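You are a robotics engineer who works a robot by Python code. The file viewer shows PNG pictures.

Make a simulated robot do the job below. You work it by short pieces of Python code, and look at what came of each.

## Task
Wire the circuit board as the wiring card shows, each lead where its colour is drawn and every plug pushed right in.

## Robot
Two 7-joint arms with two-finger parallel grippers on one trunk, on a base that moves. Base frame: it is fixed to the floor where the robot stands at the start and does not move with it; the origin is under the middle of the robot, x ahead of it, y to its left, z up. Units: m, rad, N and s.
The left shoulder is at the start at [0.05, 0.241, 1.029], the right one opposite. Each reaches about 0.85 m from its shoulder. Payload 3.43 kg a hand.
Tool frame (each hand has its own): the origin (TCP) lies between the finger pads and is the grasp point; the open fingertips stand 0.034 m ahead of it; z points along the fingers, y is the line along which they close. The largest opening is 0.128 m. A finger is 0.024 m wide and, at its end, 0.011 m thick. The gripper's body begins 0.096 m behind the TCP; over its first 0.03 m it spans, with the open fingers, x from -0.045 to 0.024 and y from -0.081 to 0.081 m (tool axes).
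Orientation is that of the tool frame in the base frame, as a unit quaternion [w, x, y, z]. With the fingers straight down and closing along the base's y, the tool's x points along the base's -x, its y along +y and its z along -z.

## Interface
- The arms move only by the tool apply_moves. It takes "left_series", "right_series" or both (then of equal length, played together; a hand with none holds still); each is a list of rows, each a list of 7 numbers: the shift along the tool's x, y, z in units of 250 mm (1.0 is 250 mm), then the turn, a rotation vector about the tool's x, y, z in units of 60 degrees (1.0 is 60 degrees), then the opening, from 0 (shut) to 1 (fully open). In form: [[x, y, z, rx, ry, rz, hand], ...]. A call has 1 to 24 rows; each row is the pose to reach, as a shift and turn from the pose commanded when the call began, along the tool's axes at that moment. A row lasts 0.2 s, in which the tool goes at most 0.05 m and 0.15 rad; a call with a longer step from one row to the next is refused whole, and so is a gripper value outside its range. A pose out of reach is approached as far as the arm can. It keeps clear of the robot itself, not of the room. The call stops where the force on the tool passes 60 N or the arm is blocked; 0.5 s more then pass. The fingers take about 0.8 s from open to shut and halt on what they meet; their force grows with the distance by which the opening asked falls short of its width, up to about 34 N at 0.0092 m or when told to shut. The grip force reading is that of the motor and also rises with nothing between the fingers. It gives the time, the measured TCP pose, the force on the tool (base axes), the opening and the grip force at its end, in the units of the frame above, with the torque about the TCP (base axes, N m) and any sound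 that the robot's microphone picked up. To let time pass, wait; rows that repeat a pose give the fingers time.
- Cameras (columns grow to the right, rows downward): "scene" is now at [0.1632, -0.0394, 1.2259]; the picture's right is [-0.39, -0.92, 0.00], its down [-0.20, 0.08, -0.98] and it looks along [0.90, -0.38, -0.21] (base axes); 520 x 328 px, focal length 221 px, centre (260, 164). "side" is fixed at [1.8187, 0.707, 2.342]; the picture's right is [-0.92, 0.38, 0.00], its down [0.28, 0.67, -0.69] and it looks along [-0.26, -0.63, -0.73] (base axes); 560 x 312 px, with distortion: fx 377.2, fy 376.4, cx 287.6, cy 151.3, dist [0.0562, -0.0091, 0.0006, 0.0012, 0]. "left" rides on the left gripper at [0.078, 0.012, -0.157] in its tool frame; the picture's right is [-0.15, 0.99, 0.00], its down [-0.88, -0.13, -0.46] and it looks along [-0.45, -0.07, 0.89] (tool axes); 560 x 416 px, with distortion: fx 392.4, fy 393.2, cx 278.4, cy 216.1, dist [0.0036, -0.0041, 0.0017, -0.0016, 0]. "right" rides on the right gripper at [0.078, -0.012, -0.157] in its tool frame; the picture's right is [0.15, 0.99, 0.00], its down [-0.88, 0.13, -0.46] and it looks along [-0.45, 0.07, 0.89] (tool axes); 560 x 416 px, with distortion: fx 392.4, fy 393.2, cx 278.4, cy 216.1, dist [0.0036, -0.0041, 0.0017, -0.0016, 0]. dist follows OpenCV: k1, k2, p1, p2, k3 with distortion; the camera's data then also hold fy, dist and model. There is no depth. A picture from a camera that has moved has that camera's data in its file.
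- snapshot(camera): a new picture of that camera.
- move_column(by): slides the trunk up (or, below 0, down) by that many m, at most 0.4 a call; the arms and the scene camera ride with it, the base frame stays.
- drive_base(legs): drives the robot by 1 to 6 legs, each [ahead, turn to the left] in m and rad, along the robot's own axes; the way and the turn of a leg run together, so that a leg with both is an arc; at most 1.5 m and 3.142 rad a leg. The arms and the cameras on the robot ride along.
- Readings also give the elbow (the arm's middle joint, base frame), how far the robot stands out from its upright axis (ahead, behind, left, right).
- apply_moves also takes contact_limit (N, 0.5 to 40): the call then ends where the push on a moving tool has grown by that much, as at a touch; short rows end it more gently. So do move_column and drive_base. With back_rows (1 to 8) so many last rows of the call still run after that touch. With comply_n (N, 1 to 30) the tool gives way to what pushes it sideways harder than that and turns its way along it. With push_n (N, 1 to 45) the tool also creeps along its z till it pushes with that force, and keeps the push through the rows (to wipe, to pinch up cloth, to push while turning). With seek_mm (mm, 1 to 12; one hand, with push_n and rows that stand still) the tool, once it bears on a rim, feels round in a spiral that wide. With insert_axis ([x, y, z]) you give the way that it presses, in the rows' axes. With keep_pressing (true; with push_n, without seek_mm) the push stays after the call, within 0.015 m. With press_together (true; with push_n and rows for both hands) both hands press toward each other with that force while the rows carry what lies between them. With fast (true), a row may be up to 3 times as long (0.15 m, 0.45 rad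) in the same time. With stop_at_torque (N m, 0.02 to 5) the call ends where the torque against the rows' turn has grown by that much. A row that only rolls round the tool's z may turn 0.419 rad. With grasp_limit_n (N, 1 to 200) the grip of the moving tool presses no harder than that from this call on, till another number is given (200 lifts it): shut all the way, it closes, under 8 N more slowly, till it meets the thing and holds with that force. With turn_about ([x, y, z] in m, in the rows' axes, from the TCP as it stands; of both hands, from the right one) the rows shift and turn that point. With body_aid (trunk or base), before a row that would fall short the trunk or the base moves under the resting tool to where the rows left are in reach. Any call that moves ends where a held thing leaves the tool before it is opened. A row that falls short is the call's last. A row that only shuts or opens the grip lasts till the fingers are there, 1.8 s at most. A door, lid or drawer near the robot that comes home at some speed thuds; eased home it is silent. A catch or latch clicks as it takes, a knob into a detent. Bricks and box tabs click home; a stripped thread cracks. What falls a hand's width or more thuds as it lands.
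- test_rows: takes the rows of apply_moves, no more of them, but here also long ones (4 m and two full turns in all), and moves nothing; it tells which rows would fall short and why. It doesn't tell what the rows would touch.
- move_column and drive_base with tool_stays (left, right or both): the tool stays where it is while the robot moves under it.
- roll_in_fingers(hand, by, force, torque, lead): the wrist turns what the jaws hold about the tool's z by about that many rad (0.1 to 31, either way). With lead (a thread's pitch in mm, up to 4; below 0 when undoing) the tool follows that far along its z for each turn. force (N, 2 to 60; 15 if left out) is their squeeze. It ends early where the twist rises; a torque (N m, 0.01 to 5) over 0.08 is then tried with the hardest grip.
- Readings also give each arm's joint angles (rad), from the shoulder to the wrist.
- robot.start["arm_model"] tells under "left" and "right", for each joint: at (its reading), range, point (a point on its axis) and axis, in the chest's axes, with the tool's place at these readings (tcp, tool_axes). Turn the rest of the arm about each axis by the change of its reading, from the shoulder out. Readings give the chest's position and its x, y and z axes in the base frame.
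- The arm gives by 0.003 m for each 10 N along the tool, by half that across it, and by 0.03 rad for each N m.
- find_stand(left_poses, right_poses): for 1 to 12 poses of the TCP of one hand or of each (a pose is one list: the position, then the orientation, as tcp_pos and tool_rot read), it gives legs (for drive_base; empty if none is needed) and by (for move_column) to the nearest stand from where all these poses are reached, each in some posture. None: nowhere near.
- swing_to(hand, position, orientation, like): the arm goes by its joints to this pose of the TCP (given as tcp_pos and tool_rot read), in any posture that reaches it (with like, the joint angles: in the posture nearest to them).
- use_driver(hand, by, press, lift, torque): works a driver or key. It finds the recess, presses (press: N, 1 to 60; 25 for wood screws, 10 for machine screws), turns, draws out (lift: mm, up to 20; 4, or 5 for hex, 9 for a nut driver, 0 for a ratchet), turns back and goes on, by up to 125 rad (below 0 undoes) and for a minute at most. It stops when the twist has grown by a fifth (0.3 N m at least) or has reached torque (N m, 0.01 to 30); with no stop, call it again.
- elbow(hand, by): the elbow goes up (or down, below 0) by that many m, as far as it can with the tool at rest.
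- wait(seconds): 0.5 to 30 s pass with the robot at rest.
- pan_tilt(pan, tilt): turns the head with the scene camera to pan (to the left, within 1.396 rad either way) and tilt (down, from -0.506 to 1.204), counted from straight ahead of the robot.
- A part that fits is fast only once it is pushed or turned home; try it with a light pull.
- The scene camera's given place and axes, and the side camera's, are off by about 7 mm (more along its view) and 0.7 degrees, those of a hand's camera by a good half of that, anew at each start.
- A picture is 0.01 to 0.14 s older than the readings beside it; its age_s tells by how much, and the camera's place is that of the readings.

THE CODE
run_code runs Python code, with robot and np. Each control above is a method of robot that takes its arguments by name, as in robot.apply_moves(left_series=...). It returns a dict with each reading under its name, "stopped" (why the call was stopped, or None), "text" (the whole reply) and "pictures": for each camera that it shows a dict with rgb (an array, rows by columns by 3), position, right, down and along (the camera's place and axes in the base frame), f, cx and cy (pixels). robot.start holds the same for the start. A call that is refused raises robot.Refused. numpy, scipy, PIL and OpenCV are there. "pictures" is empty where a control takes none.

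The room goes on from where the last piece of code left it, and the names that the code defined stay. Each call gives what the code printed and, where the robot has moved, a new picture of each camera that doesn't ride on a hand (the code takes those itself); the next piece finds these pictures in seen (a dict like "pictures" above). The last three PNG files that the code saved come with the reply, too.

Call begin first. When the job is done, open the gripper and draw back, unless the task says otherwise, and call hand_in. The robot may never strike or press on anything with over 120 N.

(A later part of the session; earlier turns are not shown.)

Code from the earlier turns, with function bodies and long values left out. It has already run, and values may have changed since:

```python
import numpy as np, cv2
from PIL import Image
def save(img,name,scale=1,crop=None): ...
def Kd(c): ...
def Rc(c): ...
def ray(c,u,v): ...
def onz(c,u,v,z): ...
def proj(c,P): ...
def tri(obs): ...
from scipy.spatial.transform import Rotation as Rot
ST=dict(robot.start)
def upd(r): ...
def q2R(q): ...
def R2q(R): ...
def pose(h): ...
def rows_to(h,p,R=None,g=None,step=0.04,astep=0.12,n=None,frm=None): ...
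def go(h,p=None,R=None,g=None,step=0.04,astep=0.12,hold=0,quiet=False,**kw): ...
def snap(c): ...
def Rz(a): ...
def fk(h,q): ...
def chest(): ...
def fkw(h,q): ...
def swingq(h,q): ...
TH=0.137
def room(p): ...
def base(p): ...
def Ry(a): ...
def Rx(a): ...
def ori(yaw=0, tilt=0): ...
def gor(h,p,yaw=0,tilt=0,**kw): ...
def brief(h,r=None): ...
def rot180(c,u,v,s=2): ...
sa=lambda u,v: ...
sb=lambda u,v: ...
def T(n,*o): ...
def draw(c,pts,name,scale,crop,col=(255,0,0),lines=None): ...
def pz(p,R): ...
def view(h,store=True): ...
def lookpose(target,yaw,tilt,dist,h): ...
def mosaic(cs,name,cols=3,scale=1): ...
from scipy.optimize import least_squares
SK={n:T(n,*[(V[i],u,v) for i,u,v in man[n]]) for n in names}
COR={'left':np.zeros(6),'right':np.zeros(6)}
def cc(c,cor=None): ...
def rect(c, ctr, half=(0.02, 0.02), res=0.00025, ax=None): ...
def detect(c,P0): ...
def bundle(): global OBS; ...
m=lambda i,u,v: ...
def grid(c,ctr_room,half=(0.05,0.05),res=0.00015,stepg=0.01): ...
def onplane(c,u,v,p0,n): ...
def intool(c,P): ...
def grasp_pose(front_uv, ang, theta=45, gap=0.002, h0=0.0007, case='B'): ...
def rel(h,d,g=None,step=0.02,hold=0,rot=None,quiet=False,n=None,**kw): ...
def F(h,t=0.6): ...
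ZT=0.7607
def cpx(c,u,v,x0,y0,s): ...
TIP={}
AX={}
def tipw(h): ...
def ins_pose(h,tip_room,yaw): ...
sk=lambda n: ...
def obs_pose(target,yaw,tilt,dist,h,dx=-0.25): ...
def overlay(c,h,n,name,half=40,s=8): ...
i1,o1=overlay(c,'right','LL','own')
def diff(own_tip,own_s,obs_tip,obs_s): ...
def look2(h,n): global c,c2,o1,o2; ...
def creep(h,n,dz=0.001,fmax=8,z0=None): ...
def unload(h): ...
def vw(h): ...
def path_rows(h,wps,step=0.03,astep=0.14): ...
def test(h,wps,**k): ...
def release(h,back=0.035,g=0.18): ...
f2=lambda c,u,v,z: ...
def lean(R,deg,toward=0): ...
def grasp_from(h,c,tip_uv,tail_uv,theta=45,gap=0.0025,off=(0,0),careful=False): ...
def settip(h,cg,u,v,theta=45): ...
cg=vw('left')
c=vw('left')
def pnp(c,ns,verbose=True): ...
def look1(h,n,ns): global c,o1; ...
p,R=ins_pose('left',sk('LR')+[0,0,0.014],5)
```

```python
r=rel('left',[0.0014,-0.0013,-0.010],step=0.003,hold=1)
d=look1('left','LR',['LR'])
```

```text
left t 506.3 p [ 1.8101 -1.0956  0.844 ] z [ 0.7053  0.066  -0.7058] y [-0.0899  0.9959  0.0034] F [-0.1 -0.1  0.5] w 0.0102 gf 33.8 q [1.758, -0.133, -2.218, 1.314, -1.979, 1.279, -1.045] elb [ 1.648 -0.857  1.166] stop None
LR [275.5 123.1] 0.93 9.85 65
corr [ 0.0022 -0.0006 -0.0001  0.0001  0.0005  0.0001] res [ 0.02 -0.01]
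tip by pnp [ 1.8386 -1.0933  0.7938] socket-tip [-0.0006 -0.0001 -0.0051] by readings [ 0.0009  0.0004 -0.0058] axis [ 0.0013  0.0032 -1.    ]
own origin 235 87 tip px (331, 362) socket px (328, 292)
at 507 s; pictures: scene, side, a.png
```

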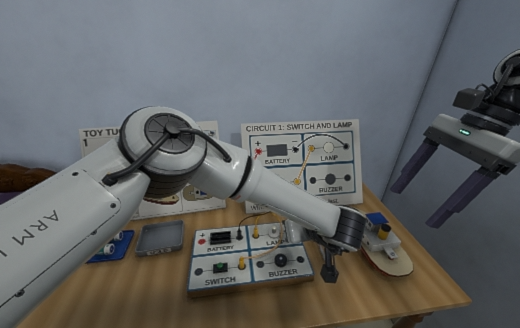

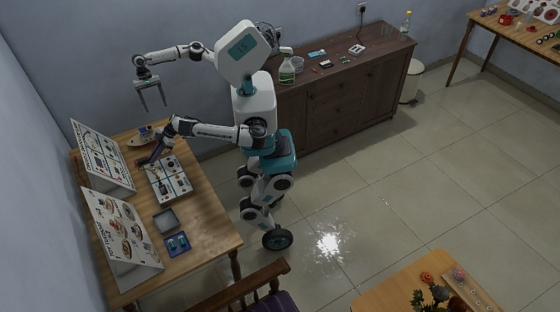

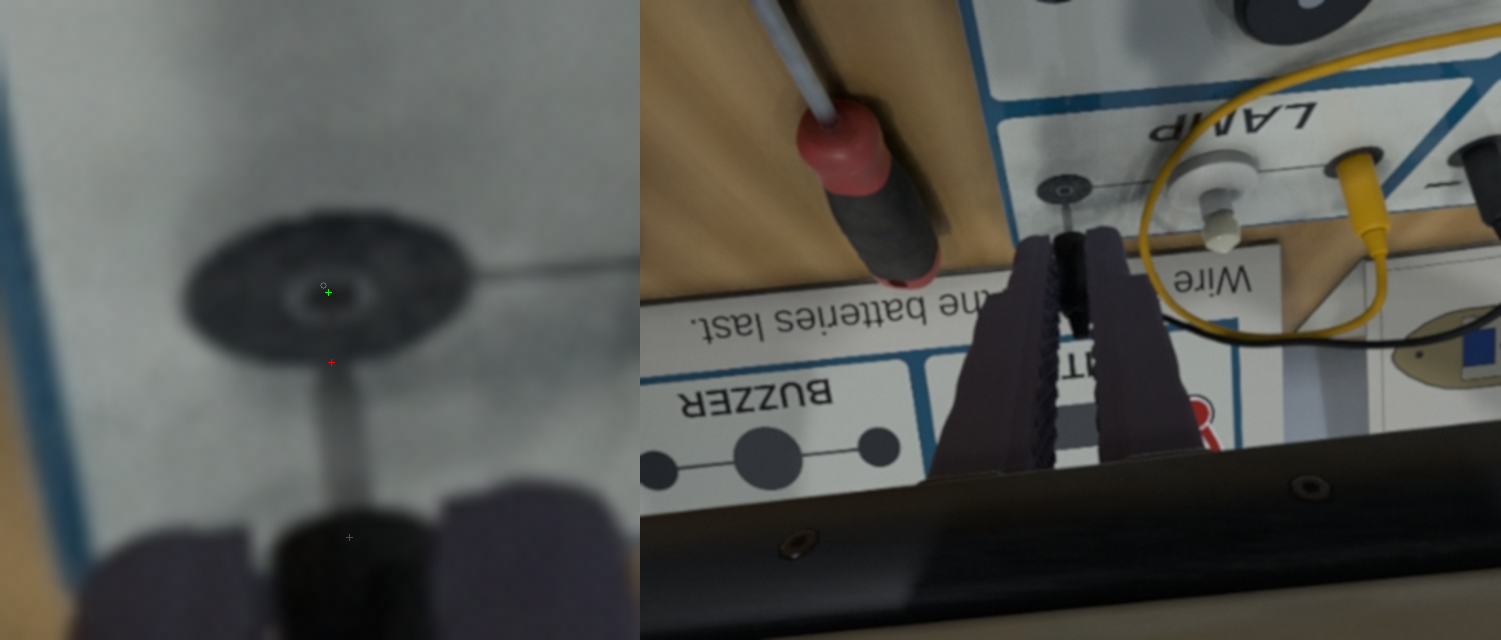

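```python
creep('left',12,0.001,3.5)
d=look1('left','LR',['LR'])
```

```text
0 [ 1.8389 -1.0945  0.7932] [ 0.4 -1.2 -0.3] [-0.01, 0.01, 0.02] 0.0102 [] None
1 [ 1.8384 -1.0952  0.7918] [ 0.3  0.1 -0.7] [0.0, -0.01, 0.0] 0.0102 [] None
2 [ 1.8393 -1.0943  0.7912] [-0.   0.4  0.1] [-0.01, 0.03, -0.01] 0.0102 [] None
3 [ 1.8385 -1.0945  0.7894] [ 0.2  0.2 -0.8] [0.02, -0.01, 0.01] 0.0102 [] None
4 [ 1.8392 -1.0948  0.7881] [0.  0.  0.2] [0.03, 0.02, 0.0] 0.0102 [] None
5 [ 1.8395 -1.0936  0.7878] [-0.1 -0.4 -0.1] [-0.02, 0.0, 0.01] 0.0102 [] None
6 [ 1.8376 -1.0936  0.7865] [-0.6  1.9  1.1] [0.03, 0.0, 0.0] 0.0102 [] None
7 [ 1.8376 -1.0937  0.7859] [-2.2  1.   1.5] [0.03, 0.07, 0.07] 0.0102 [] None
8 [ 1.8386 -1.0938  0.7844] [-2.7  0.2  2.6] [0.05, 0.07, -0.01] 0.0101 [] None
9 [ 1.837  -1.094   0.7853] [-2.4  1.5  2.2] [0.06, 0.07, 0.05] 0.0101 [] None
10 [ 1.8377 -1.095   0.784 ] [-3.4 -0.3  2.4] [0.04, 0.06, 0.01] 0.0101 [] None
11 [ 1.8377 -1.095   0.7835] [-2.5  0.4  1.6] [0.05, 0.05, 0.02] 0.0101 [] None
LR [277.3 142.5] 0.82 10.0 39
corr [ 0.0016 -0.0018 -0.0003  0.0004  0.0003  0.0001] res [ 0.02 -0.02]
tip by pnp [ 1.838  -1.0931  0.7823] socket-tip [ 0.     -0.0003  0.0063] by readings [0.0003 0.0017 0.0051] axis [-0.0002  0.0032 -1.    ]
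own origin 235 98 tip px (310, 292) socket px (342, 360)
at 517 s; pictures: scene, side, a.png
```

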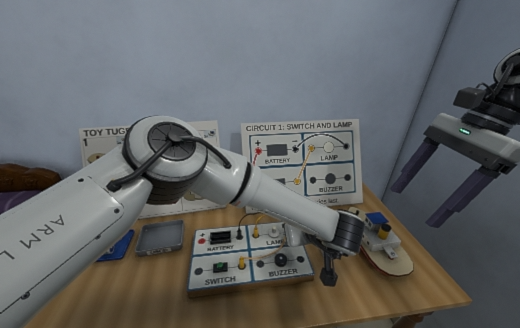

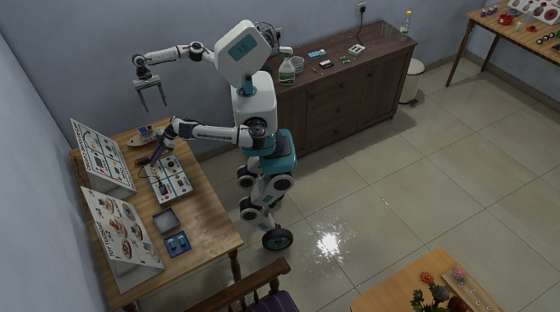

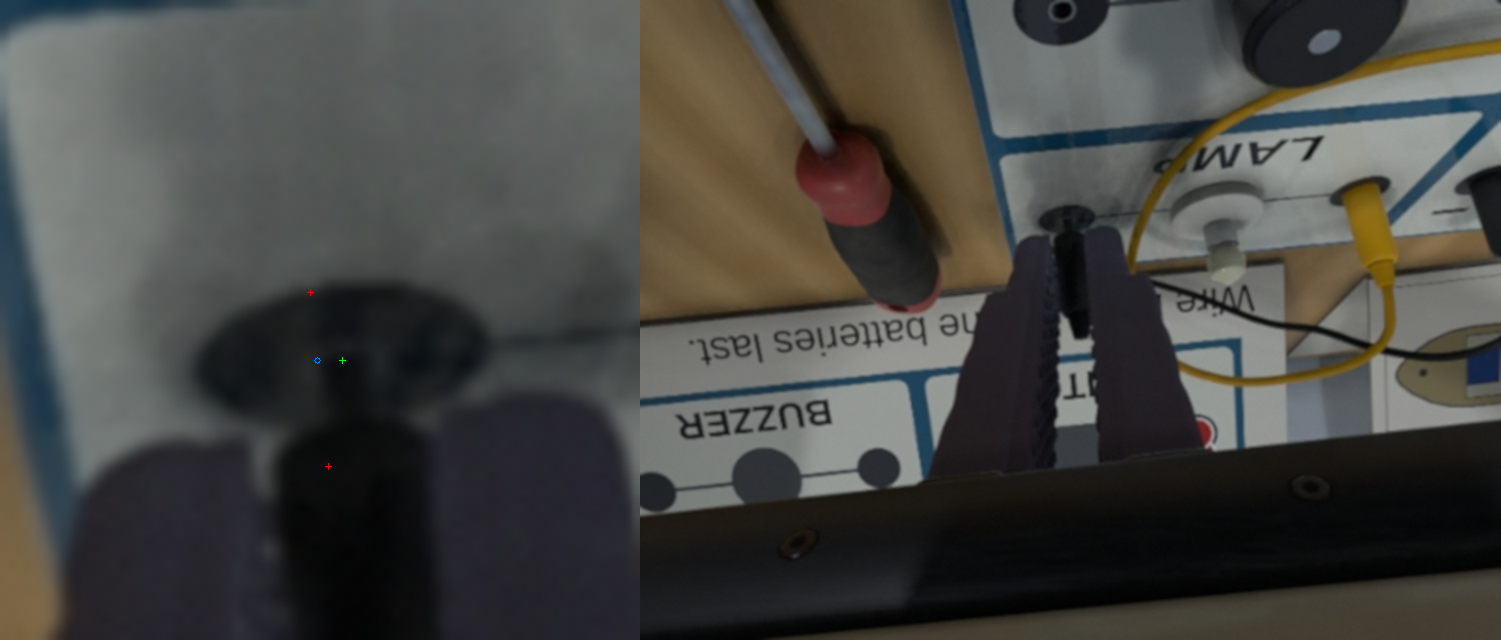

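```python
rel('left',[-0.0012,0.0002,0],quiet=True)
creep('left',20,0.001,15)
c=vw('left');save(c['rgb'],'a.png',2)
```

```text
0 [ 1.838  -1.0952  0.7813] [0.5 0.1 2.7] [0.02, -0.05, 0.01] 0.0101 [] None
1 [ 1.8369 -1.0943  0.7815] [ 0.4 -0.1  3.5] [0.03, -0.09, 0.0] 0.0101 [] None
2 [ 1.8369 -1.0943  0.7812] [ 0.3 -0.5  4.3] [0.02, -0.09, -0.03] 0.0101 [] None
3 [ 1.8371 -1.0942  0.7809] [-1.2  0.7  5. ] [0.05, -0.11, 0.02] 0.0101 [] None
4 [ 1.8371 -1.0942  0.7807] [-1.5  0.6  5.8] [0.04, -0.13, -0.02] 0.0101 [] None
5 [ 1.8371 -1.095   0.7799] [-2.  -0.   6.2] [0.08, -0.17, 0.02] 0.0101 [] None
6 [ 1.8381 -1.0953  0.7786] [-1.7  0.5  7.3] [0.09, -0.11, 0.01] 0.0101 [] None
7 [ 1.8385 -1.0942  0.7778] [-0.1  0.5  6.2] [0.09, -0.08, 0.0] 0.0101 [] None
8 [ 1.8394 -1.0953  0.7759] [-1.6  0.5  5.2] [0.08, -0.11, 0.0] 0.0101 [] None
9 [ 1.8371 -1.095   0.775 ] [-1.9  0.4  5.9] [0.08, -0.1, 0.02] 0.0101 [] None
10 [ 1.837  -1.0949  0.7748] [-1.2  0.4  7.8] [0.1, -0.17, 0.05] 0.0101 [] None
11 [ 1.8371 -1.0952  0.7749] [-1.6  0.5  8.8] [0.11, -0.13, 0.03] 0.0101 [] None
12 [ 1.8371 -1.0951  0.7749] [-1.7  2.2  9.9] [0.12, -0.14, 0.04] 0.0101 [] None
13 [ 1.8371 -1.0951  0.7749] [-2.3  1.9 12.9] [0.15, -0.18, 0.04] 0.0101 [] None
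14 [ 1.8371 -1.0951  0.7748] [-3.1  1.5 14.7] [0.18, -0.17, 0.06] 0.0101 [] None
15 [ 1.8372 -1.0951  0.7749] [-3.5  2.  15.3] [0.14, -0.18, 0.08] 0.0101 [] None
at 529 s; pictures: scene, side, a.png
```

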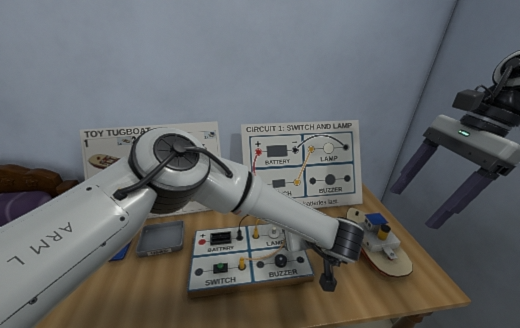

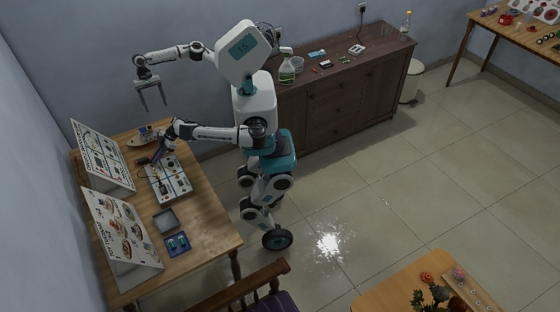

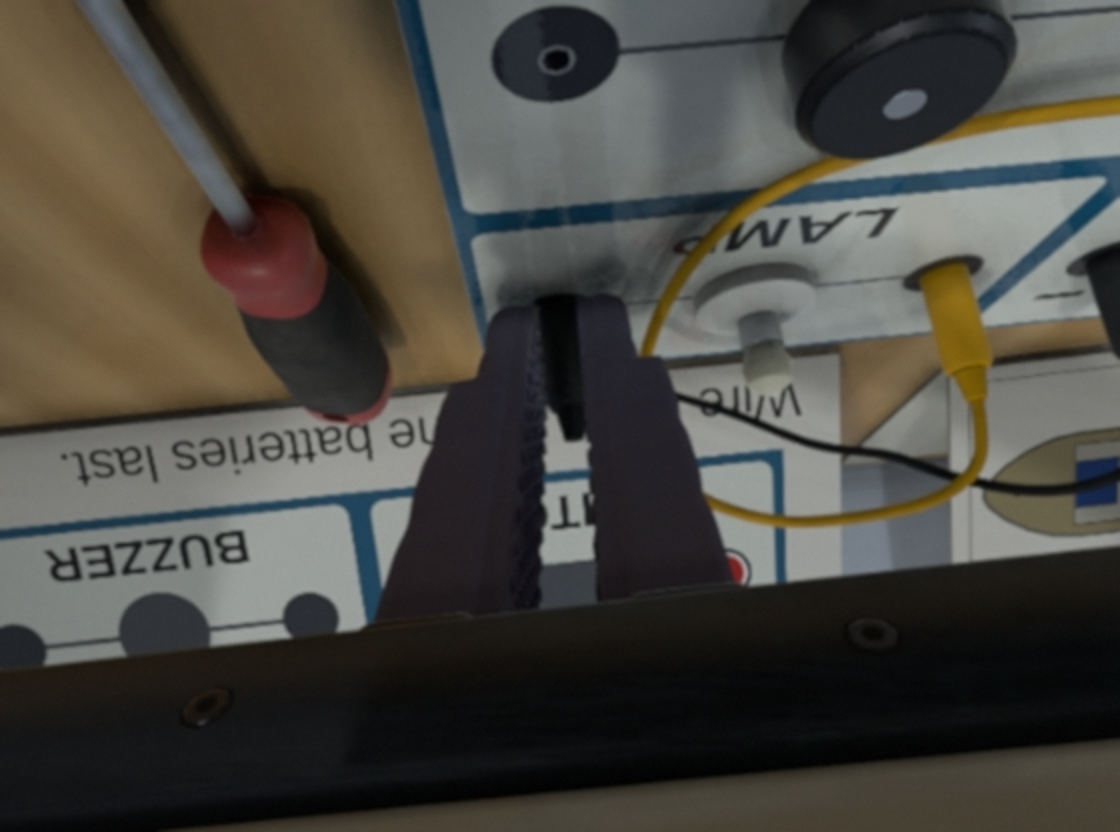

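```python
release('left',back=0.045,g=0.15)
c=vw('left');save(c['rgb'],'a.png',2)
rel('left',[-0.04,0.02,0.09],quiet=True)
gor('left',[1.70,-0.85,1.04],0,15)
```

```text
unload [ 1.8372 -1.0949  0.7748] [-1.2507  1.2525  8.4   ]
unload [ 1.8371 -1.0951  0.7748] [-0.4523  0.234   3.61  ]
unload [ 1.837  -1.0951  0.7748] [ 0.2388 -0.2449  2.56  ]
unload [ 1.837  -1.095   0.7748] [ 0.7034 -0.6825  0.47  ]
left t 535.9 p [ 1.7787 -1.0989  0.8579] z [ 0.7053  0.066  -0.7058] y [-0.0899  0.9959  0.0034] F [0.2 0.3 0.2] w 0.0193 gf 0.0 q [1.756, -0.124, -2.133, 1.407, -2.014, 1.391, -0.998] elb [ 1.648 -0.854  1.169] stop None
left t 539.9 p [ 1.699  -0.85    1.0405] z [ 0.2636 -0.0081 -0.9646] y [ 0.0008  1.     -0.0082] F [ 0.1 -0.2 -0.2] w 0.0193 gf 0.1 q [2.194, 0.871, -1.754, 2.133, -1.346, 1.62, -1.536] elb [ 1.631 -0.547  1.247] stop None
at 540 s; pictures: scene, side, a.png
```

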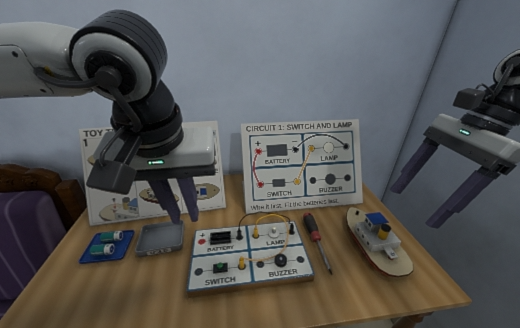

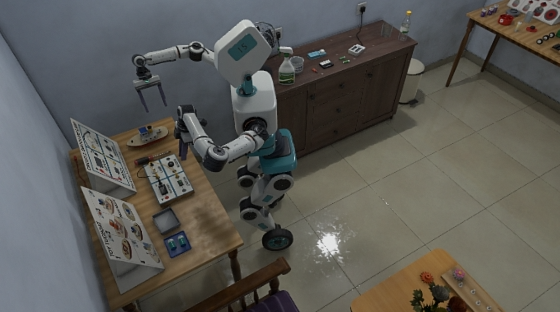

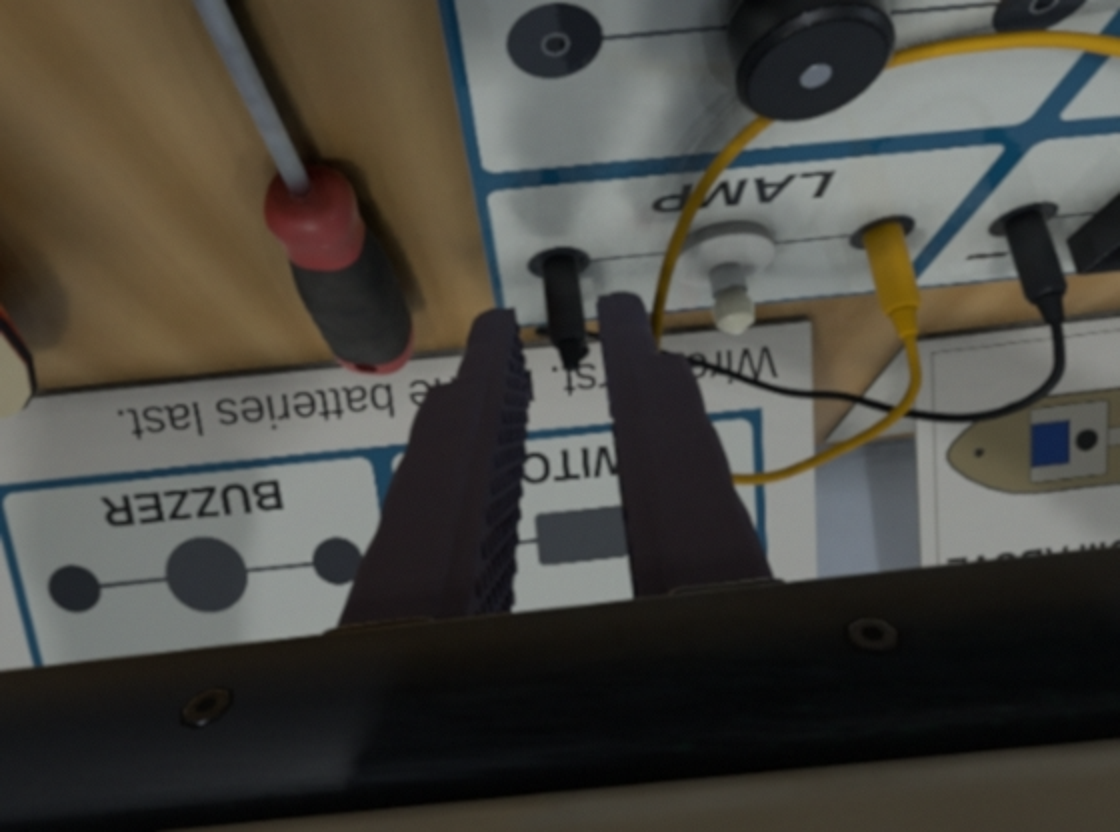

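```python
p,R,pts=fk('right',[0,0.2,0,0.035,0,0,0]);print('max reach',np.linalg.norm(pts[5]-pts[1]),np.linalg.norm(pts[5]-p))
def tip_pose(tip,psi,theta):
    R=ori(psi+180,-theta);return base(tip)-R[:,2]*0.034,R
for psi,th in ((62,57),(50,55),(40,50),(70,60)):
    p,R=tip_pose([2.185,-1.39,0.772],psi,th)
    r=robot.find_stand(right_poses=[[float(x) for x in p]+R2q(R),[float(x) for x in p+[0,0,0.08]]+R2q(R)])
    x,y,hd=ST['robot x, y, heading'];L=r.get('legs')
    if L is not None:
        for a,t in L: x+=a*np.cos(hd);y+=a*np.sin(hd);hd+=t
        print(psi,th,'wrist',room(p-R[:,2]*0.236),'stand',room([x,y,0]),np.degrees(hd-TH),'chest z',ST['chest position'][2]+r['by'])
    else: print(psi,th,None)
print(ST['stands out'])
```

```text
max reach 0.6106744912067082 0.23600001288453804
62 57 wrist [ 2.0787 -1.5899  0.9191] stand [ 1.3733 -1.1882  0.    ] 38.04439759668666 chest z 1.022
50 55 wrist [ 2.0428 -1.5594  0.9269] stand [ 1.3733 -1.1882  0.    ] 38.04439759668666 chest z 1.022
40 50 wrist [ 2.0266 -1.5229  0.9456] stand [ 1.3733 -1.1882  0.    ] 38.04439759668666 chest z 1.022
70 60 None
[0.655, 0.28, 0.529, 0.445]
at 540 s; pictures: scene, side
```

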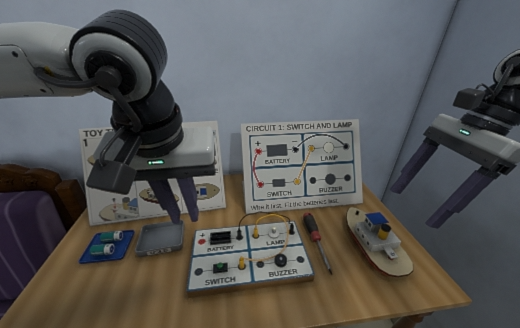

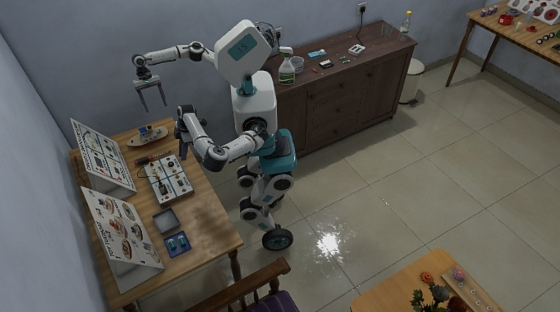

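```python
gor('right',[1.50,-1.33,1.05],-90,-20,g=1.0)
ca=vw('right')
gor('right',[1.45,-1.38,1.05],-45,-5)
cb=vw('right');mosaic([ca,cb],'a.png',2,1.6)
```

```text
right t 541.5 p [ 1.5002 -1.3291  1.0507] z [ 0.0031  0.342  -0.9397] y [ 1.     -0.0036  0.002 ] F [ 0.2 -1.4 -0.6] w 0.1279 gf 0.1 q [2.22, 1.171, -1.918, 1.73, -0.942, 1.71, -1.34] elb [ 1.208 -1.442  1.203] stop None
right t 543.8 p [ 1.4502 -1.3784  1.0511] z [-0.0628  0.0578 -0.9964] y [ 0.7035  0.7107 -0.0032] F [0.6 0.2 0. ] w 0.1279 gf 0.0 q [2.222, 1.264, -1.815, 1.859, -1.197, 1.923, -2.103] elb [ 1.183 -1.444  1.19 ] stop None
at 544 s; pictures: scene, side, a.png
```

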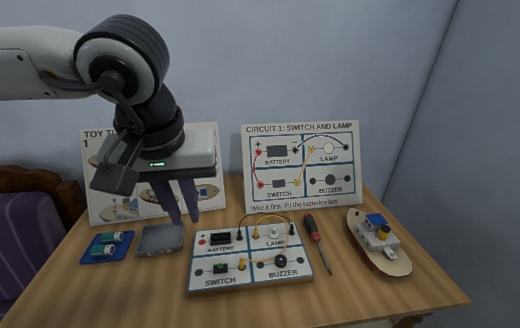

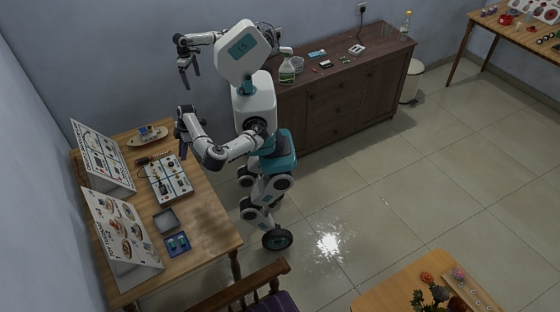

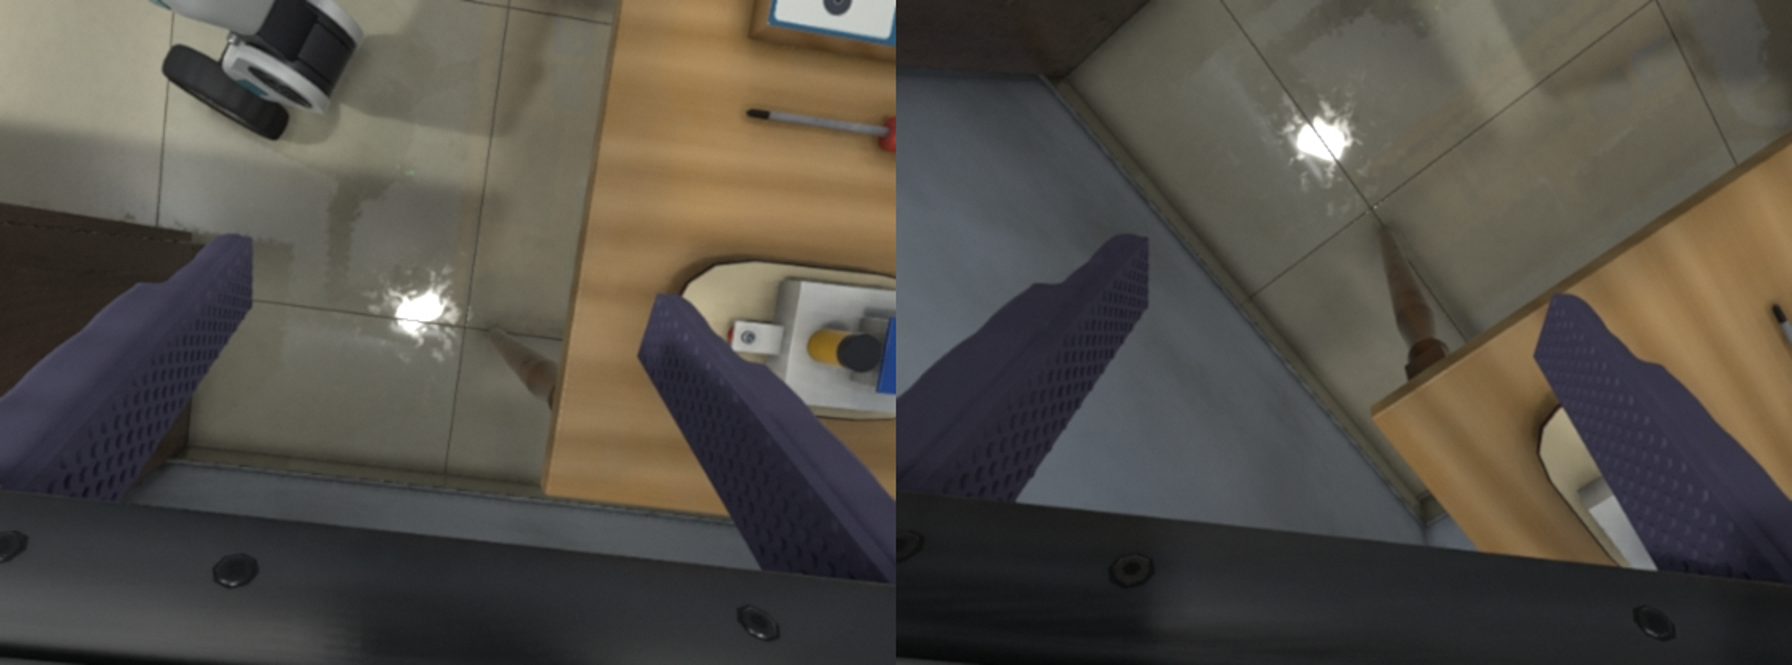

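```python
m=lambda i,u,v:([ca,cb][i],(u-i*896+.5)/1.6-.5,(v+.5)/1.6-.5)
print('cab corner',room(onz(*m(0,192,233),0.03)),'cab back',room(onz(*m(0,189,447),0.0)),room(onz(*m(1,1060,80),0.0)))
T('table corner',m(0,545,492),m(1,1372,411))
print('leg foot',room(onz(*m(0,492,333),0)),room(onz(*m(1,1382,226),0)))
print('wall/skirt',room(onz(*m(1,1420,496),0)),room(onz(*m(1,1424,526),0.09)),room(onz(*m(1,1040,74),0.09)))
print('wheel',room(onz(*m(0,165,58),0.1)),room(onz(*m(0,287,125),0.1)),'knee',room(onz(*m(0,328,112),0.42)),room(onz(*m(0,362,40),0.42)))
x,y,hd=ST['robot x, y, heading'];print(room([x,y,0]),np.degrees(hd-TH))
```

```text
cab corner [ 1.0831 -1.3105  0.03  ] cab back [ 1.1039 -1.7221  0.    ] [ 1.0983 -1.726   0.    ]
table corner [ 1.6147 -1.4701  0.7415] [0.0027, 0.0027]
leg foot [ 1.661  -1.4216  0.    ] [ 1.6458 -1.4154  0.    ]
wall/skirt [ 2.2102 -1.7     0.    ] [ 2.2199 -1.7096  0.09  ] [ 1.0949 -1.7171  0.09  ]
wheel [ 1.0384 -1.0313  0.1   ] [ 1.247  -1.1078  0.1   ] knee [ 1.3623 -1.1423  0.42  ] [ 1.3928 -1.0535  0.42  ]
[ 1.2488 -0.8953  0.    ] -22.001579333023614
at 544 s; pictures: none, as the robot has not moved
```

```python
def bp():
    x,y,hd=ST['robot x, y, heading'];return room([x,y,0])[:2],np.degrees(hd-TH)
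upd(robot.pan_tilt(pan=0,tilt=0.5))
gor('right',[1.52,-1.28,1.08],-100,-10,g=0.25,quiet=True)
gor('left',[1.66,-0.88,1.08],-22,10,quiet=True)
b,hd=bp();tg=np.array([1.352,-1.20]);dd=tg-b;h1=np.degrees(np.arctan2(-dd[1],-dd[0]));print(h1,np.linalg.norm(dd))
r=upd(robot.drive_base(legs=[[0,float(np.radians(h1-hd))]]));print(r['stopped'],bp())
b,hd=bp();dd=tg-b
r=upd(robot.drive_base(legs=[[-float(np.linalg.norm(dd)),0]],contact_limit=10));print(r['stopped'],bp());brief('right',r)
```

```text
108.70958103272928 0.3216540610243131
None (array([ 1.2515, -0.9007]), np.float64(109.03386841339567))
None (array([ 1.3515, -1.1964]), np.float64(109.09116419290874))
right t 561.3 p [ 1.4668 -0.7343  1.0782] z [-0.1515 -0.0942 -0.984 ] y [-0.5166  0.8562 -0.0024] F [-1.1 -0.4  0. ] w 0.0328 gf 0.1 q [2.302, 1.014, -1.885, 1.824, -0.977, 1.682, -0.956] elb [ 1.758 -0.851  1.241] stop None
at 561 s; pictures: scene, side
```

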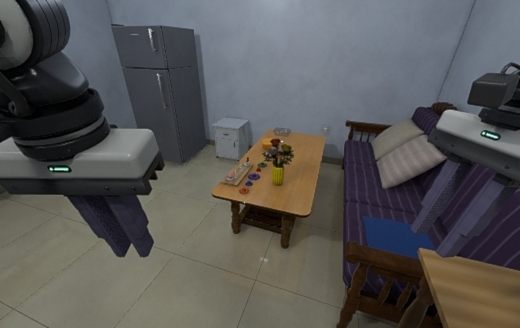

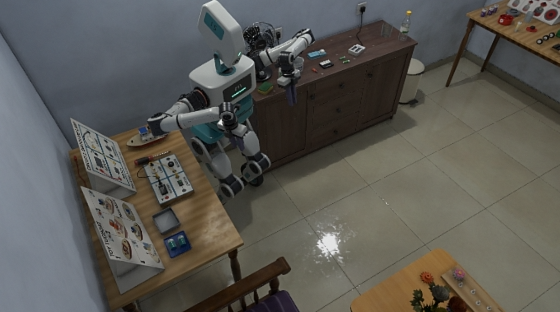

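```python
b,hd=bp()
r=upd(robot.drive_base(legs=[[0,float(np.radians(42-hd))]],contact_limit=10));print(r['stopped'],bp());brief('right',r)
upd(robot.pan_tilt(pan=-0.7,tilt=0.5));print(ST['head pan, tilt'])
for yaw,tilt,p in ((-140,-50,[1.95,-1.50,1.08]),(-130,-55,[2.03,-1.50,1.02])):
    print(room(base(p)-ori(yaw,tilt)[:,2]*0.236));test('right',[(base([1.88,-1.35,1.10]),ori(-110,-30)),(base(p),ori(yaw,tilt))])
```

```text
None (array([ 1.3572, -1.1957]), np.float64(42.055102162602424))
right t 571.0 p [ 1.8199 -1.1176  1.079 ] z [-0.1444  0.1053 -0.9839] y [0.5875 0.8092 0.0004] F [-0.1  0.5  0.2] w 0.0328 gf 0.0 q [2.302, 1.014, -1.885, 1.824, -0.977, 1.682, -0.956] elb [ 1.824 -1.434  1.24 ] stop None
[-0.698, 0.501]
[ 1.8115 -1.6162  1.2317]
8 every row is in reach
[ 1.9057 -1.6481  1.1554]
8 every row is in reach
at 572 s; pictures: scene, side
```

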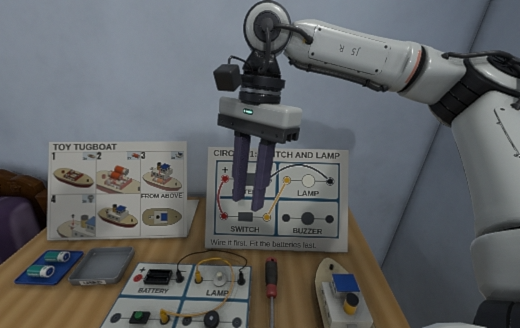

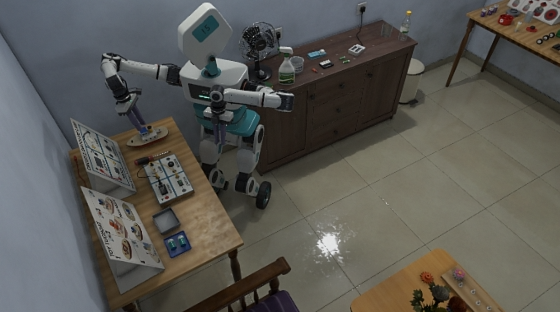

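```python
def links(h):
    p,R,pts=fkw(h,ST[h+'_joint angles']);return np.array([room(x) for x in pts])
def ggo(h,p,R,seg=0.05,aseg=0.15,vmin=-1.62,**kw):
    p0,R0=pose(h);rv=Rot.from_matrix(R0.T@R).as_rotvec()
    n=max(1,int(np.ceil(np.linalg.norm(p-p0)/seg)),int(np.ceil(np.linalg.norm(rv)/aseg)))
    for i in range(1,n+1):
        r=go(h,p0+(p-p0)*i/n,R0@Rot.from_rotvec(rv*i/n).as_matrix(),step=0.02,astep=0.08,quiet=True,**kw)
        L=links(h);f=np.linalg.norm(ST[h+'_ft_force'])
        if r['stopped'] or L[3,1]<vmin or f>5 or 'out of reach' in r['text']:
            print('HALT at',i,n);brief(h,r);return False
    print('elbow',L[3],'wrist',L[5]);brief(h);return True
ggo('right',base([1.98,-1.27,1.14]),ori(-135,-30)) and ggo('right',base([2.03,-1.46,1.10]),ori(-150,-45))
rel('right',[0,0,0],g=0.6,hold=1,quiet=True)
RV=[vw('right')];save(RV[-1]['rgb'],'a.png',2)
```

```text
elbow [ 1.7796 -1.5501  1.1509] wrist [ 1.8975 -1.3544  1.3464]
right t 582.3 p [ 1.9783 -1.2713  1.1409] z [ 0.3521  0.3449 -0.8701] y [ 0.7012 -0.713   0.0011] F [0.2 0.3 0.3] w 0.0328 gf 0.0 q [2.464, 1.513, -1.733, 1.801, -1.482, 1.768, 0.26] elb [ 1.779 -1.547  1.152] stop None
elbow [ 1.7025 -1.5951  1.0348] wrist [ 1.8862 -1.5433  1.2673]
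right t 586.5 p [ 2.0303 -1.4609  1.1018] z [ 0.6146  0.3525 -0.7057] y [ 0.4972 -0.8676 -0.0004] F [ 0.1 -0.9 -0.1] w 0.0328 gf 0.1 q [2.525, 1.988, -1.587, 1.768, -1.765, 1.696, -0.089] elb [ 1.702 -1.597  1.037] stop None
at 588 s; pictures: scene, side, a.png
```

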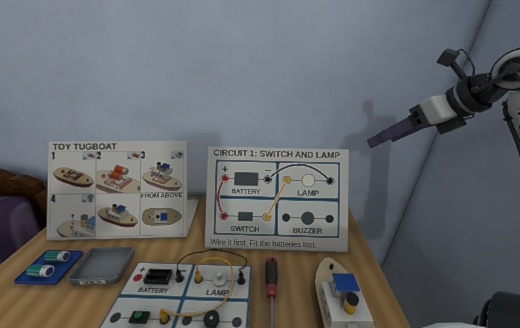

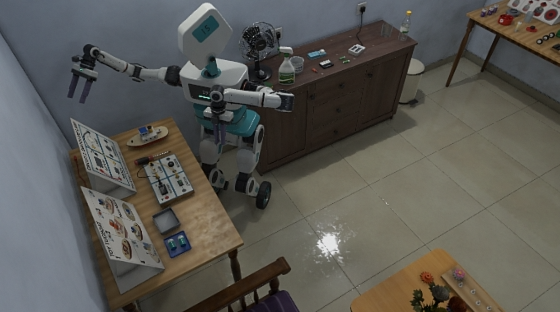

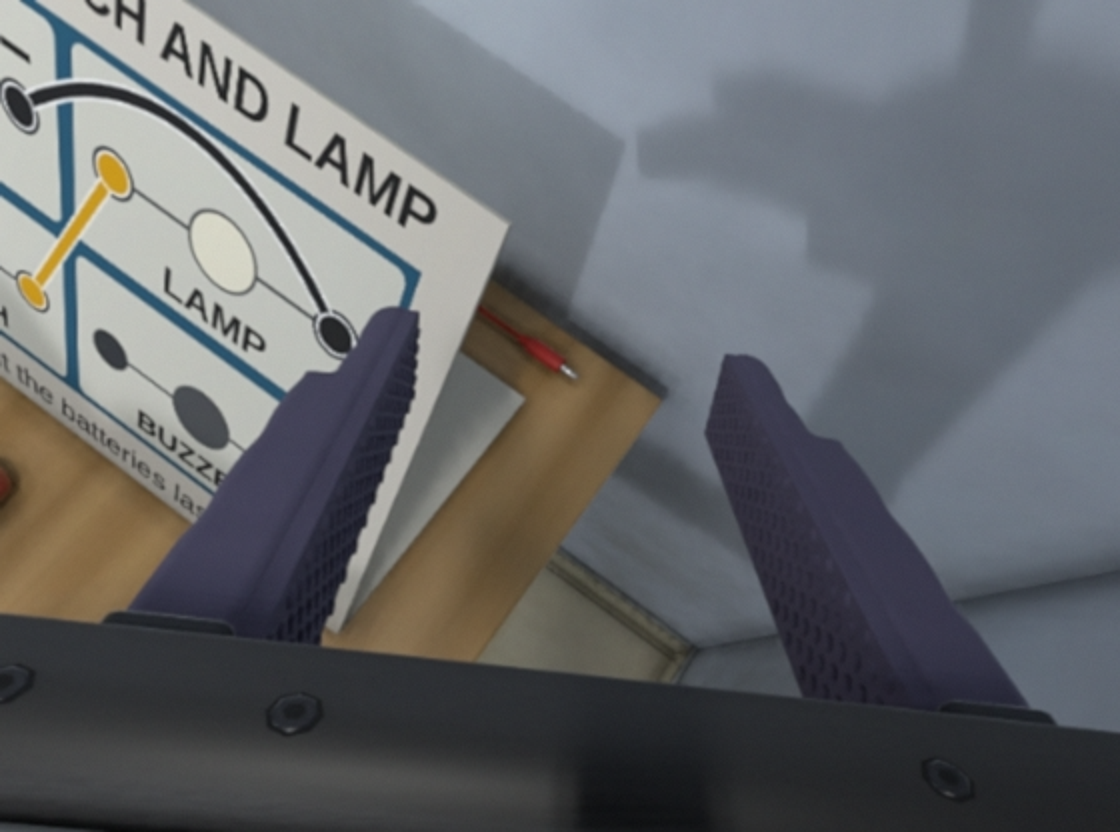

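```python
c=RV[0]
print('tip',f2(c,578,378,ZT+0.006),'tail',f2(c,520,338,ZT+0.006),'cable',f2(c,480,309,ZT+0.002))
print('plate rear',f2(c,525,400,ZT+0.002),'card front',f2(c,335,632,ZT),'table corner',f2(c,664,397,ZT),f2(c,492,277,ZT))
print('wall at skirting',f2(c,697,648,0.09),f2(c,560,545,0.09))
r=upd(robot.elbow(hand='right',by=0.08));brief('right',r)
ggo('right',base([2.07,-1.48,0.98]),ori(-145,-50))
RV.append(vw('right'));save(RV[-1]['rgb'],'a.png',2)
```

```text
tip [ 2.1823 -1.4133  0.7667] tail [ 2.1813 -1.3643  0.7667] cable [ 2.1831 -1.3283  0.7627]
plate rear [ 2.1481 -1.3935  0.7627] card front [ 1.9576 -1.3916  0.7607] table corner [ 2.2111 -1.4684  0.7607] [ 2.2094 -1.3189  0.7607]
wall at skirting [ 2.2242 -1.7212  0.09  ] [ 2.2251 -1.4682  0.09  ]
right t 590.1 p [ 2.0299 -1.4605  1.1016] z [ 0.6224  0.3477 -0.7012] y [ 0.4934 -0.8698  0.0067] F [0.7 0.1 0.3] w 0.0764 gf 0.0 q [1.758, 2.077, -1.203, 1.791, -1.492, 1.316, -0.073] elb [ 1.643 -1.632  1.111] stop None
HALT at 1 3
right t 591.1 p [ 2.0438 -1.4655  1.0594] z [ 0.6223  0.3833 -0.6826] y [ 0.5232 -0.8522 -0.0015] F [ 0.5 -0.5 -0.9] w 0.0764 gf 0.0 q [1.775, 2.119, -1.356, 1.77, -1.457, 1.166, -0.183] elb [ 1.63  -1.638  1.106] stop None
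at 592 s; pictures: scene, side, a.png
```

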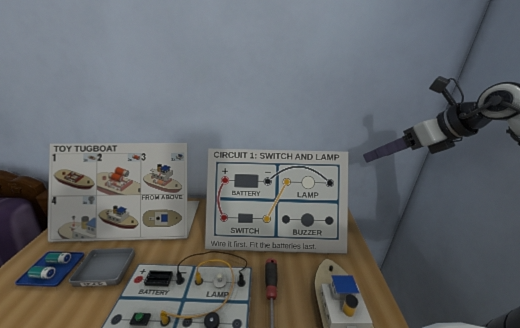

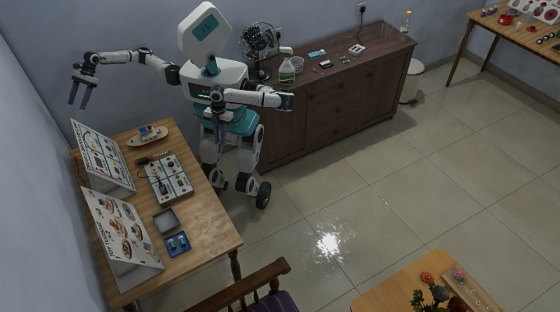

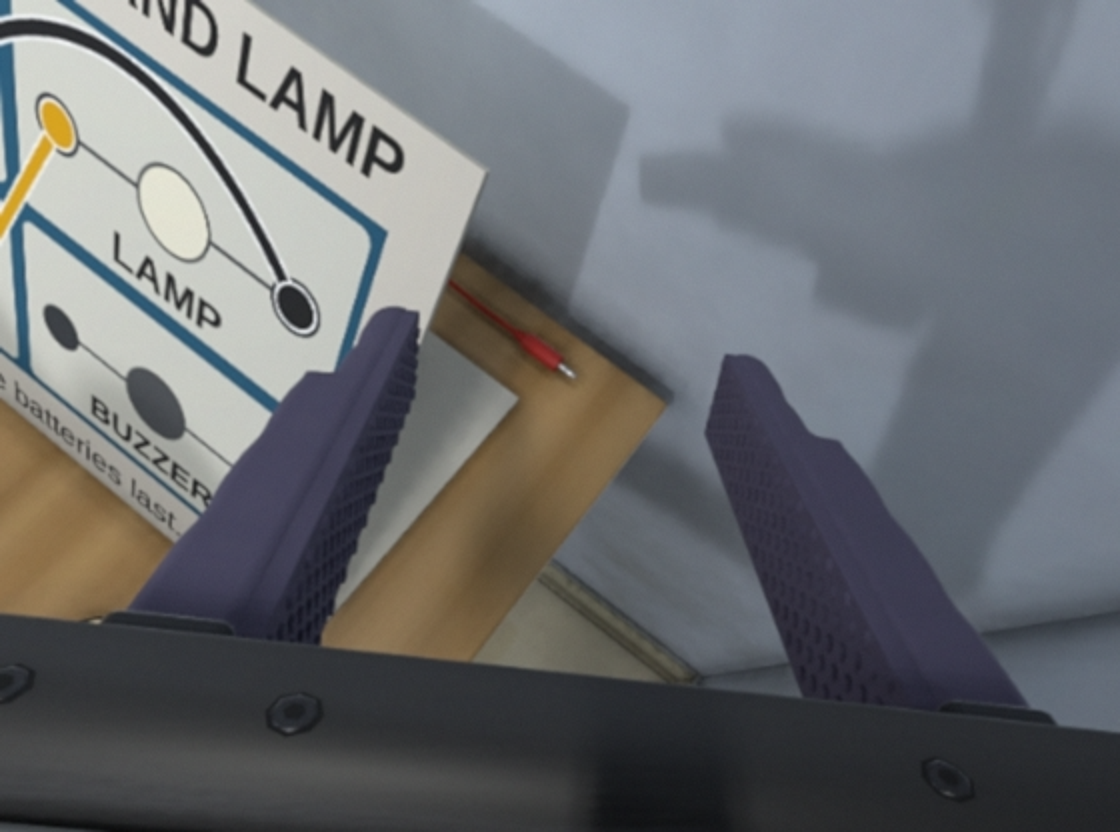

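```python
def hand_pts(w):
    P_=[]
    for x in (-0.045,0.024):
        for y in (-0.081,0.081):
            for z in (-0.096,-0.14):P_.append([x,y,z])
    for x in (-0.012,0.012):
        for s in (-1,1):
            P_+= [[x,s*(w/2+0.0125),0.034],[x,s*(w/2+0.019),0.012],[x,s*(w/2+0.022),-0.09]]
    for x in (0.06,0.115):
        for y in (-0.04,0.02):
            for z in (-0.14,-0.19):P_.append([x,y,z])
    return np.array(P_)
def clear(p,R,w):
    H=np.array([room(p+R@q) for q in hand_pts(w)]);wr=room(p-R[:,2]*0.236)
    sh=links('right')[1]
    nearcard=H[(H[:,0]<1.958+(H[:,2]-0.76)*0.608+0.03)&(H[:,2]<1.04)]
    print('wall gap %.3f  card gap %.3f  low %.3f'%(2.225-H[:,0].max(),(-1.392-nearcard[:,1].max()) if len(nearcard) else 9,H[:,2].min()),'wrist',wr,'reach %.3f'%np.linalg.norm(wr-[sh[0],sh[1],1.02]))
def corner_pose(uv,psi,theta,h0=0.0007):
    R=ori(psi+180,-theta);return base([uv[0],uv[1],ZT+h0])-R@np.array([-0.012,0,0.034]),R
for psi,th in ((55,50),(60,50),(60,55),(65,55),(65,60),(70,60)):
    print(psi,th,end=' ');clear(*corner_pose([2.182,-1.387],psi,th),0.032)
```

```text
55 50 wall gap 0.011  card gap 0.039  low 0.761 wrist [ 2.0678 -1.5501  0.9441] reach 0.562
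60 50 wall gap 0.011  card gap 0.050  low 0.761 wrist [ 2.0824 -1.5594  0.9441] reach 0.579
60 55 wall gap 0.011  card gap 0.035  low 0.761 wrist [ 2.0749 -1.5726  0.9261] reach 0.580
65 55 wall gap 0.006  card gap 0.071  low 0.761 wrist [ 2.0914 -1.5812  0.9261] reach 0.598
65 60 wall gap 0.010  card gap 0.081  low 0.761 wrist [ 2.0857 -1.5935  0.9068] reach 0.602
70 60 wall gap -0.001  card gap 0.092  low 0.761 wrist [ 2.1041 -1.6011  0.9068] reach 0.621
at 592 s; pictures: none, as the robot has not moved
```

```python
rel('right',[0.03,-0.01,0],g=0.25,hold=1)
r=upd(robot.move_column(by=float(1.02-ST['chest position'][2]),contact_limit=10));brief('right',r);print(ST['chest position'])
pg,Rg=corner_pose([2.182,-1.387],57,52)
p1=pg+base([-0.04,-0.04,0.13]);p2=pg+base([-0.015,-0.012,0.06])
clear(p1,Rg,0.032);clear(p2,Rg,0.032)
if test('right',[(p1,Rg),(p2,Rg),(pg,Rg)]):
    ggo('right',p1,Rg,seg=0.03,vmin=-1.645) and ggo('right',p2,Rg,seg=0.03,vmin=-1.645)
c=vw('right');RV.append(c);save(c['rgb'],'a.png',2);save(grid(c,[2.182,-1.385,ZT+0.006],(0.055,0.05)),'b.png')
```

```text
right t 592.5 p [ 2.0722 -1.4763  1.0603] z [ 0.6209  0.382  -0.6845] y [ 0.5243 -0.8516  0.0003] F [-0.1 -0.1  0.3] w 0.0321 gf 0.0 q [1.761, 2.039, -1.36, 1.625, -1.44, 1.161, -0.255] elb [ 1.655 -1.63   1.11 ] stop None
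right t 599.7 p [ 2.0733 -1.4765  0.9515] z [ 0.6209  0.382  -0.6845] y [ 0.5243 -0.8516  0.0003] F [-0.2  0.  -0.2] w 0.0321 gf 0.0 q [1.782, 2.039, -1.374, 1.628, -1.45, 1.166, -0.253] elb [ 1.654 -1.631  0.999] stop None
[1.5042, -0.9967, 1.0245]
wall gap 0.051  card gap 0.058  low 0.891 wrist [ 2.0301 -1.5992  1.0671] reach 0.546
wall gap 0.026  card gap 0.030  low 0.821 wrist [ 2.0551 -1.5712  0.9971] reach 0.554
4 every row is in reach
elbow [ 1.7375 -1.5876  1.0087] wrist [ 2.0324 -1.5998  1.0668]
right t 603.0 p [ 2.1319 -1.4417  0.9231] z [ 0.426   0.6658 -0.6125] y [ 0.8408 -0.5413 -0.0037] F [ 0.   0.9 -0.4] w 0.0321 gf 0.1 q [1.855, 1.742, -1.583, 1.049, -0.99, 1.258, -1.016] elb [ 1.734 -1.588  1.008] stop None
elbow [ 1.7563 -1.5728  1.0122] wrist [ 2.0566 -1.57    0.9971]
right t 605.5 p [ 2.1578 -1.4141  0.8512] z [ 0.4271  0.66   -0.6181] y [ 0.8406 -0.5417  0.0024] F [-0.5  0.2  0.3] w 0.0321 gf 0.1 q [1.752, 1.662, -1.801, 1.0, -0.749, 1.037, -1.173] elb [ 1.754 -1.571  1.013] stop None
at 606 s; pictures: scene, side, a.png, b.png
```

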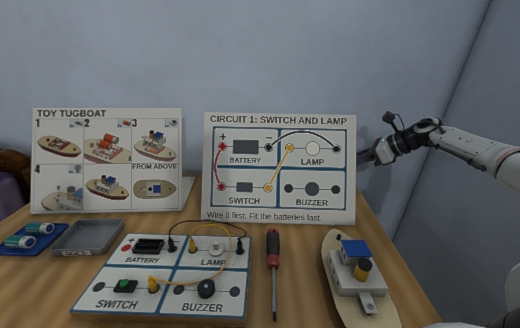

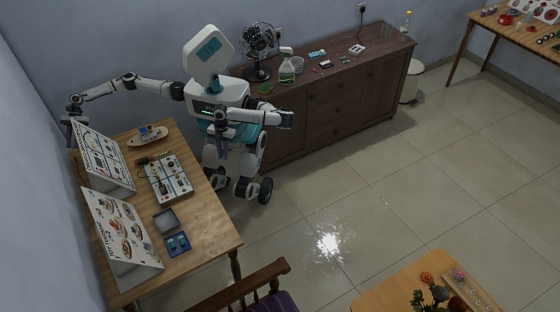

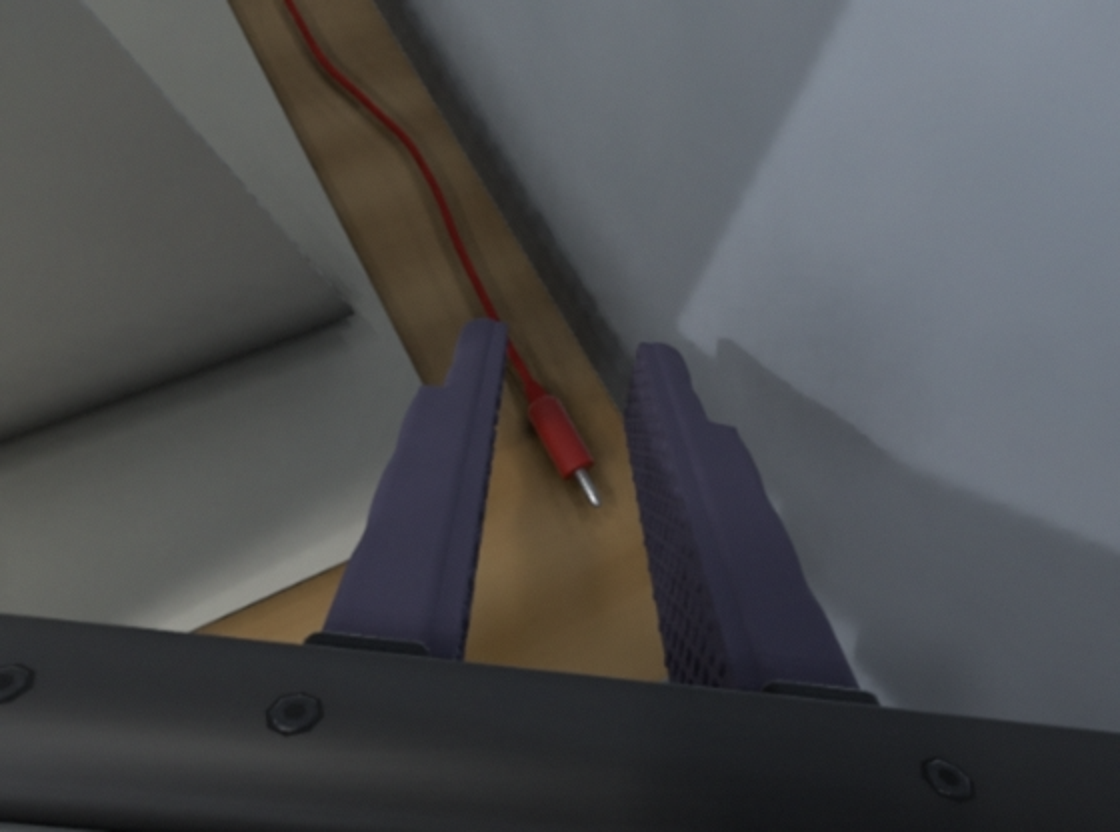

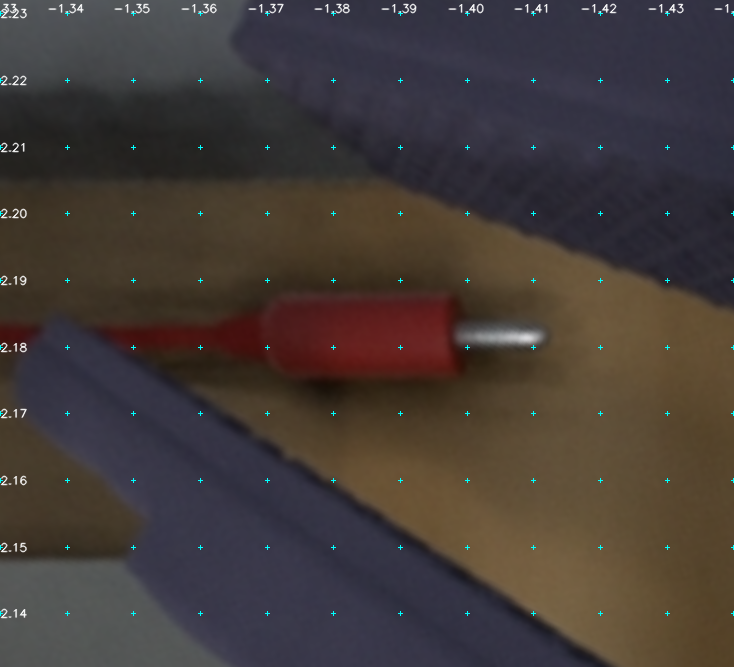

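```python
pg,Rg=corner_pose([2.1815,-1.3845],57,52)
d=room(pg-c['tp']);print(d)
r=rel('right',[d[0],d[1],-0.02],step=0.004,contact_limit=3)
if not r['stopped']:
    r=rel('right',[0,0,d[2]+0.02+0.012],step=0.004,contact_limit=3)
c=vw('right');save(c['rgb'],'a.png',2);print(room(pg-c['tp']))
```

```text
[ 0.0143  0.0141 -0.0595]
right t 608.1 p [ 2.1714 -1.4007  0.831 ] z [ 0.4271  0.66   -0.6181] y [ 0.8406 -0.5417  0.0024] F [ 0.4 -0.1 -0.1] w 0.0321 gf 0.0 q [1.703, 1.587, -1.862, 0.929, -0.628, 0.988, -1.244] elb [ 1.77  -1.557  1.016] stop None
right t 609.9 p [ 2.1716 -1.3998  0.8045] z [ 0.429   0.6579 -0.619 ] y [ 0.8388 -0.5444  0.0028] F [ 0.  -0.5  0.2] w 0.0321 gf 0.0 q [1.632, 1.566, -1.916, 0.909, -0.492, 0.935, -1.34] elb [ 1.776 -1.553  1.014] stop None
[-0.0011 -0.0016 -0.0137]
at 610 s; pictures: scene, side, a.png
```

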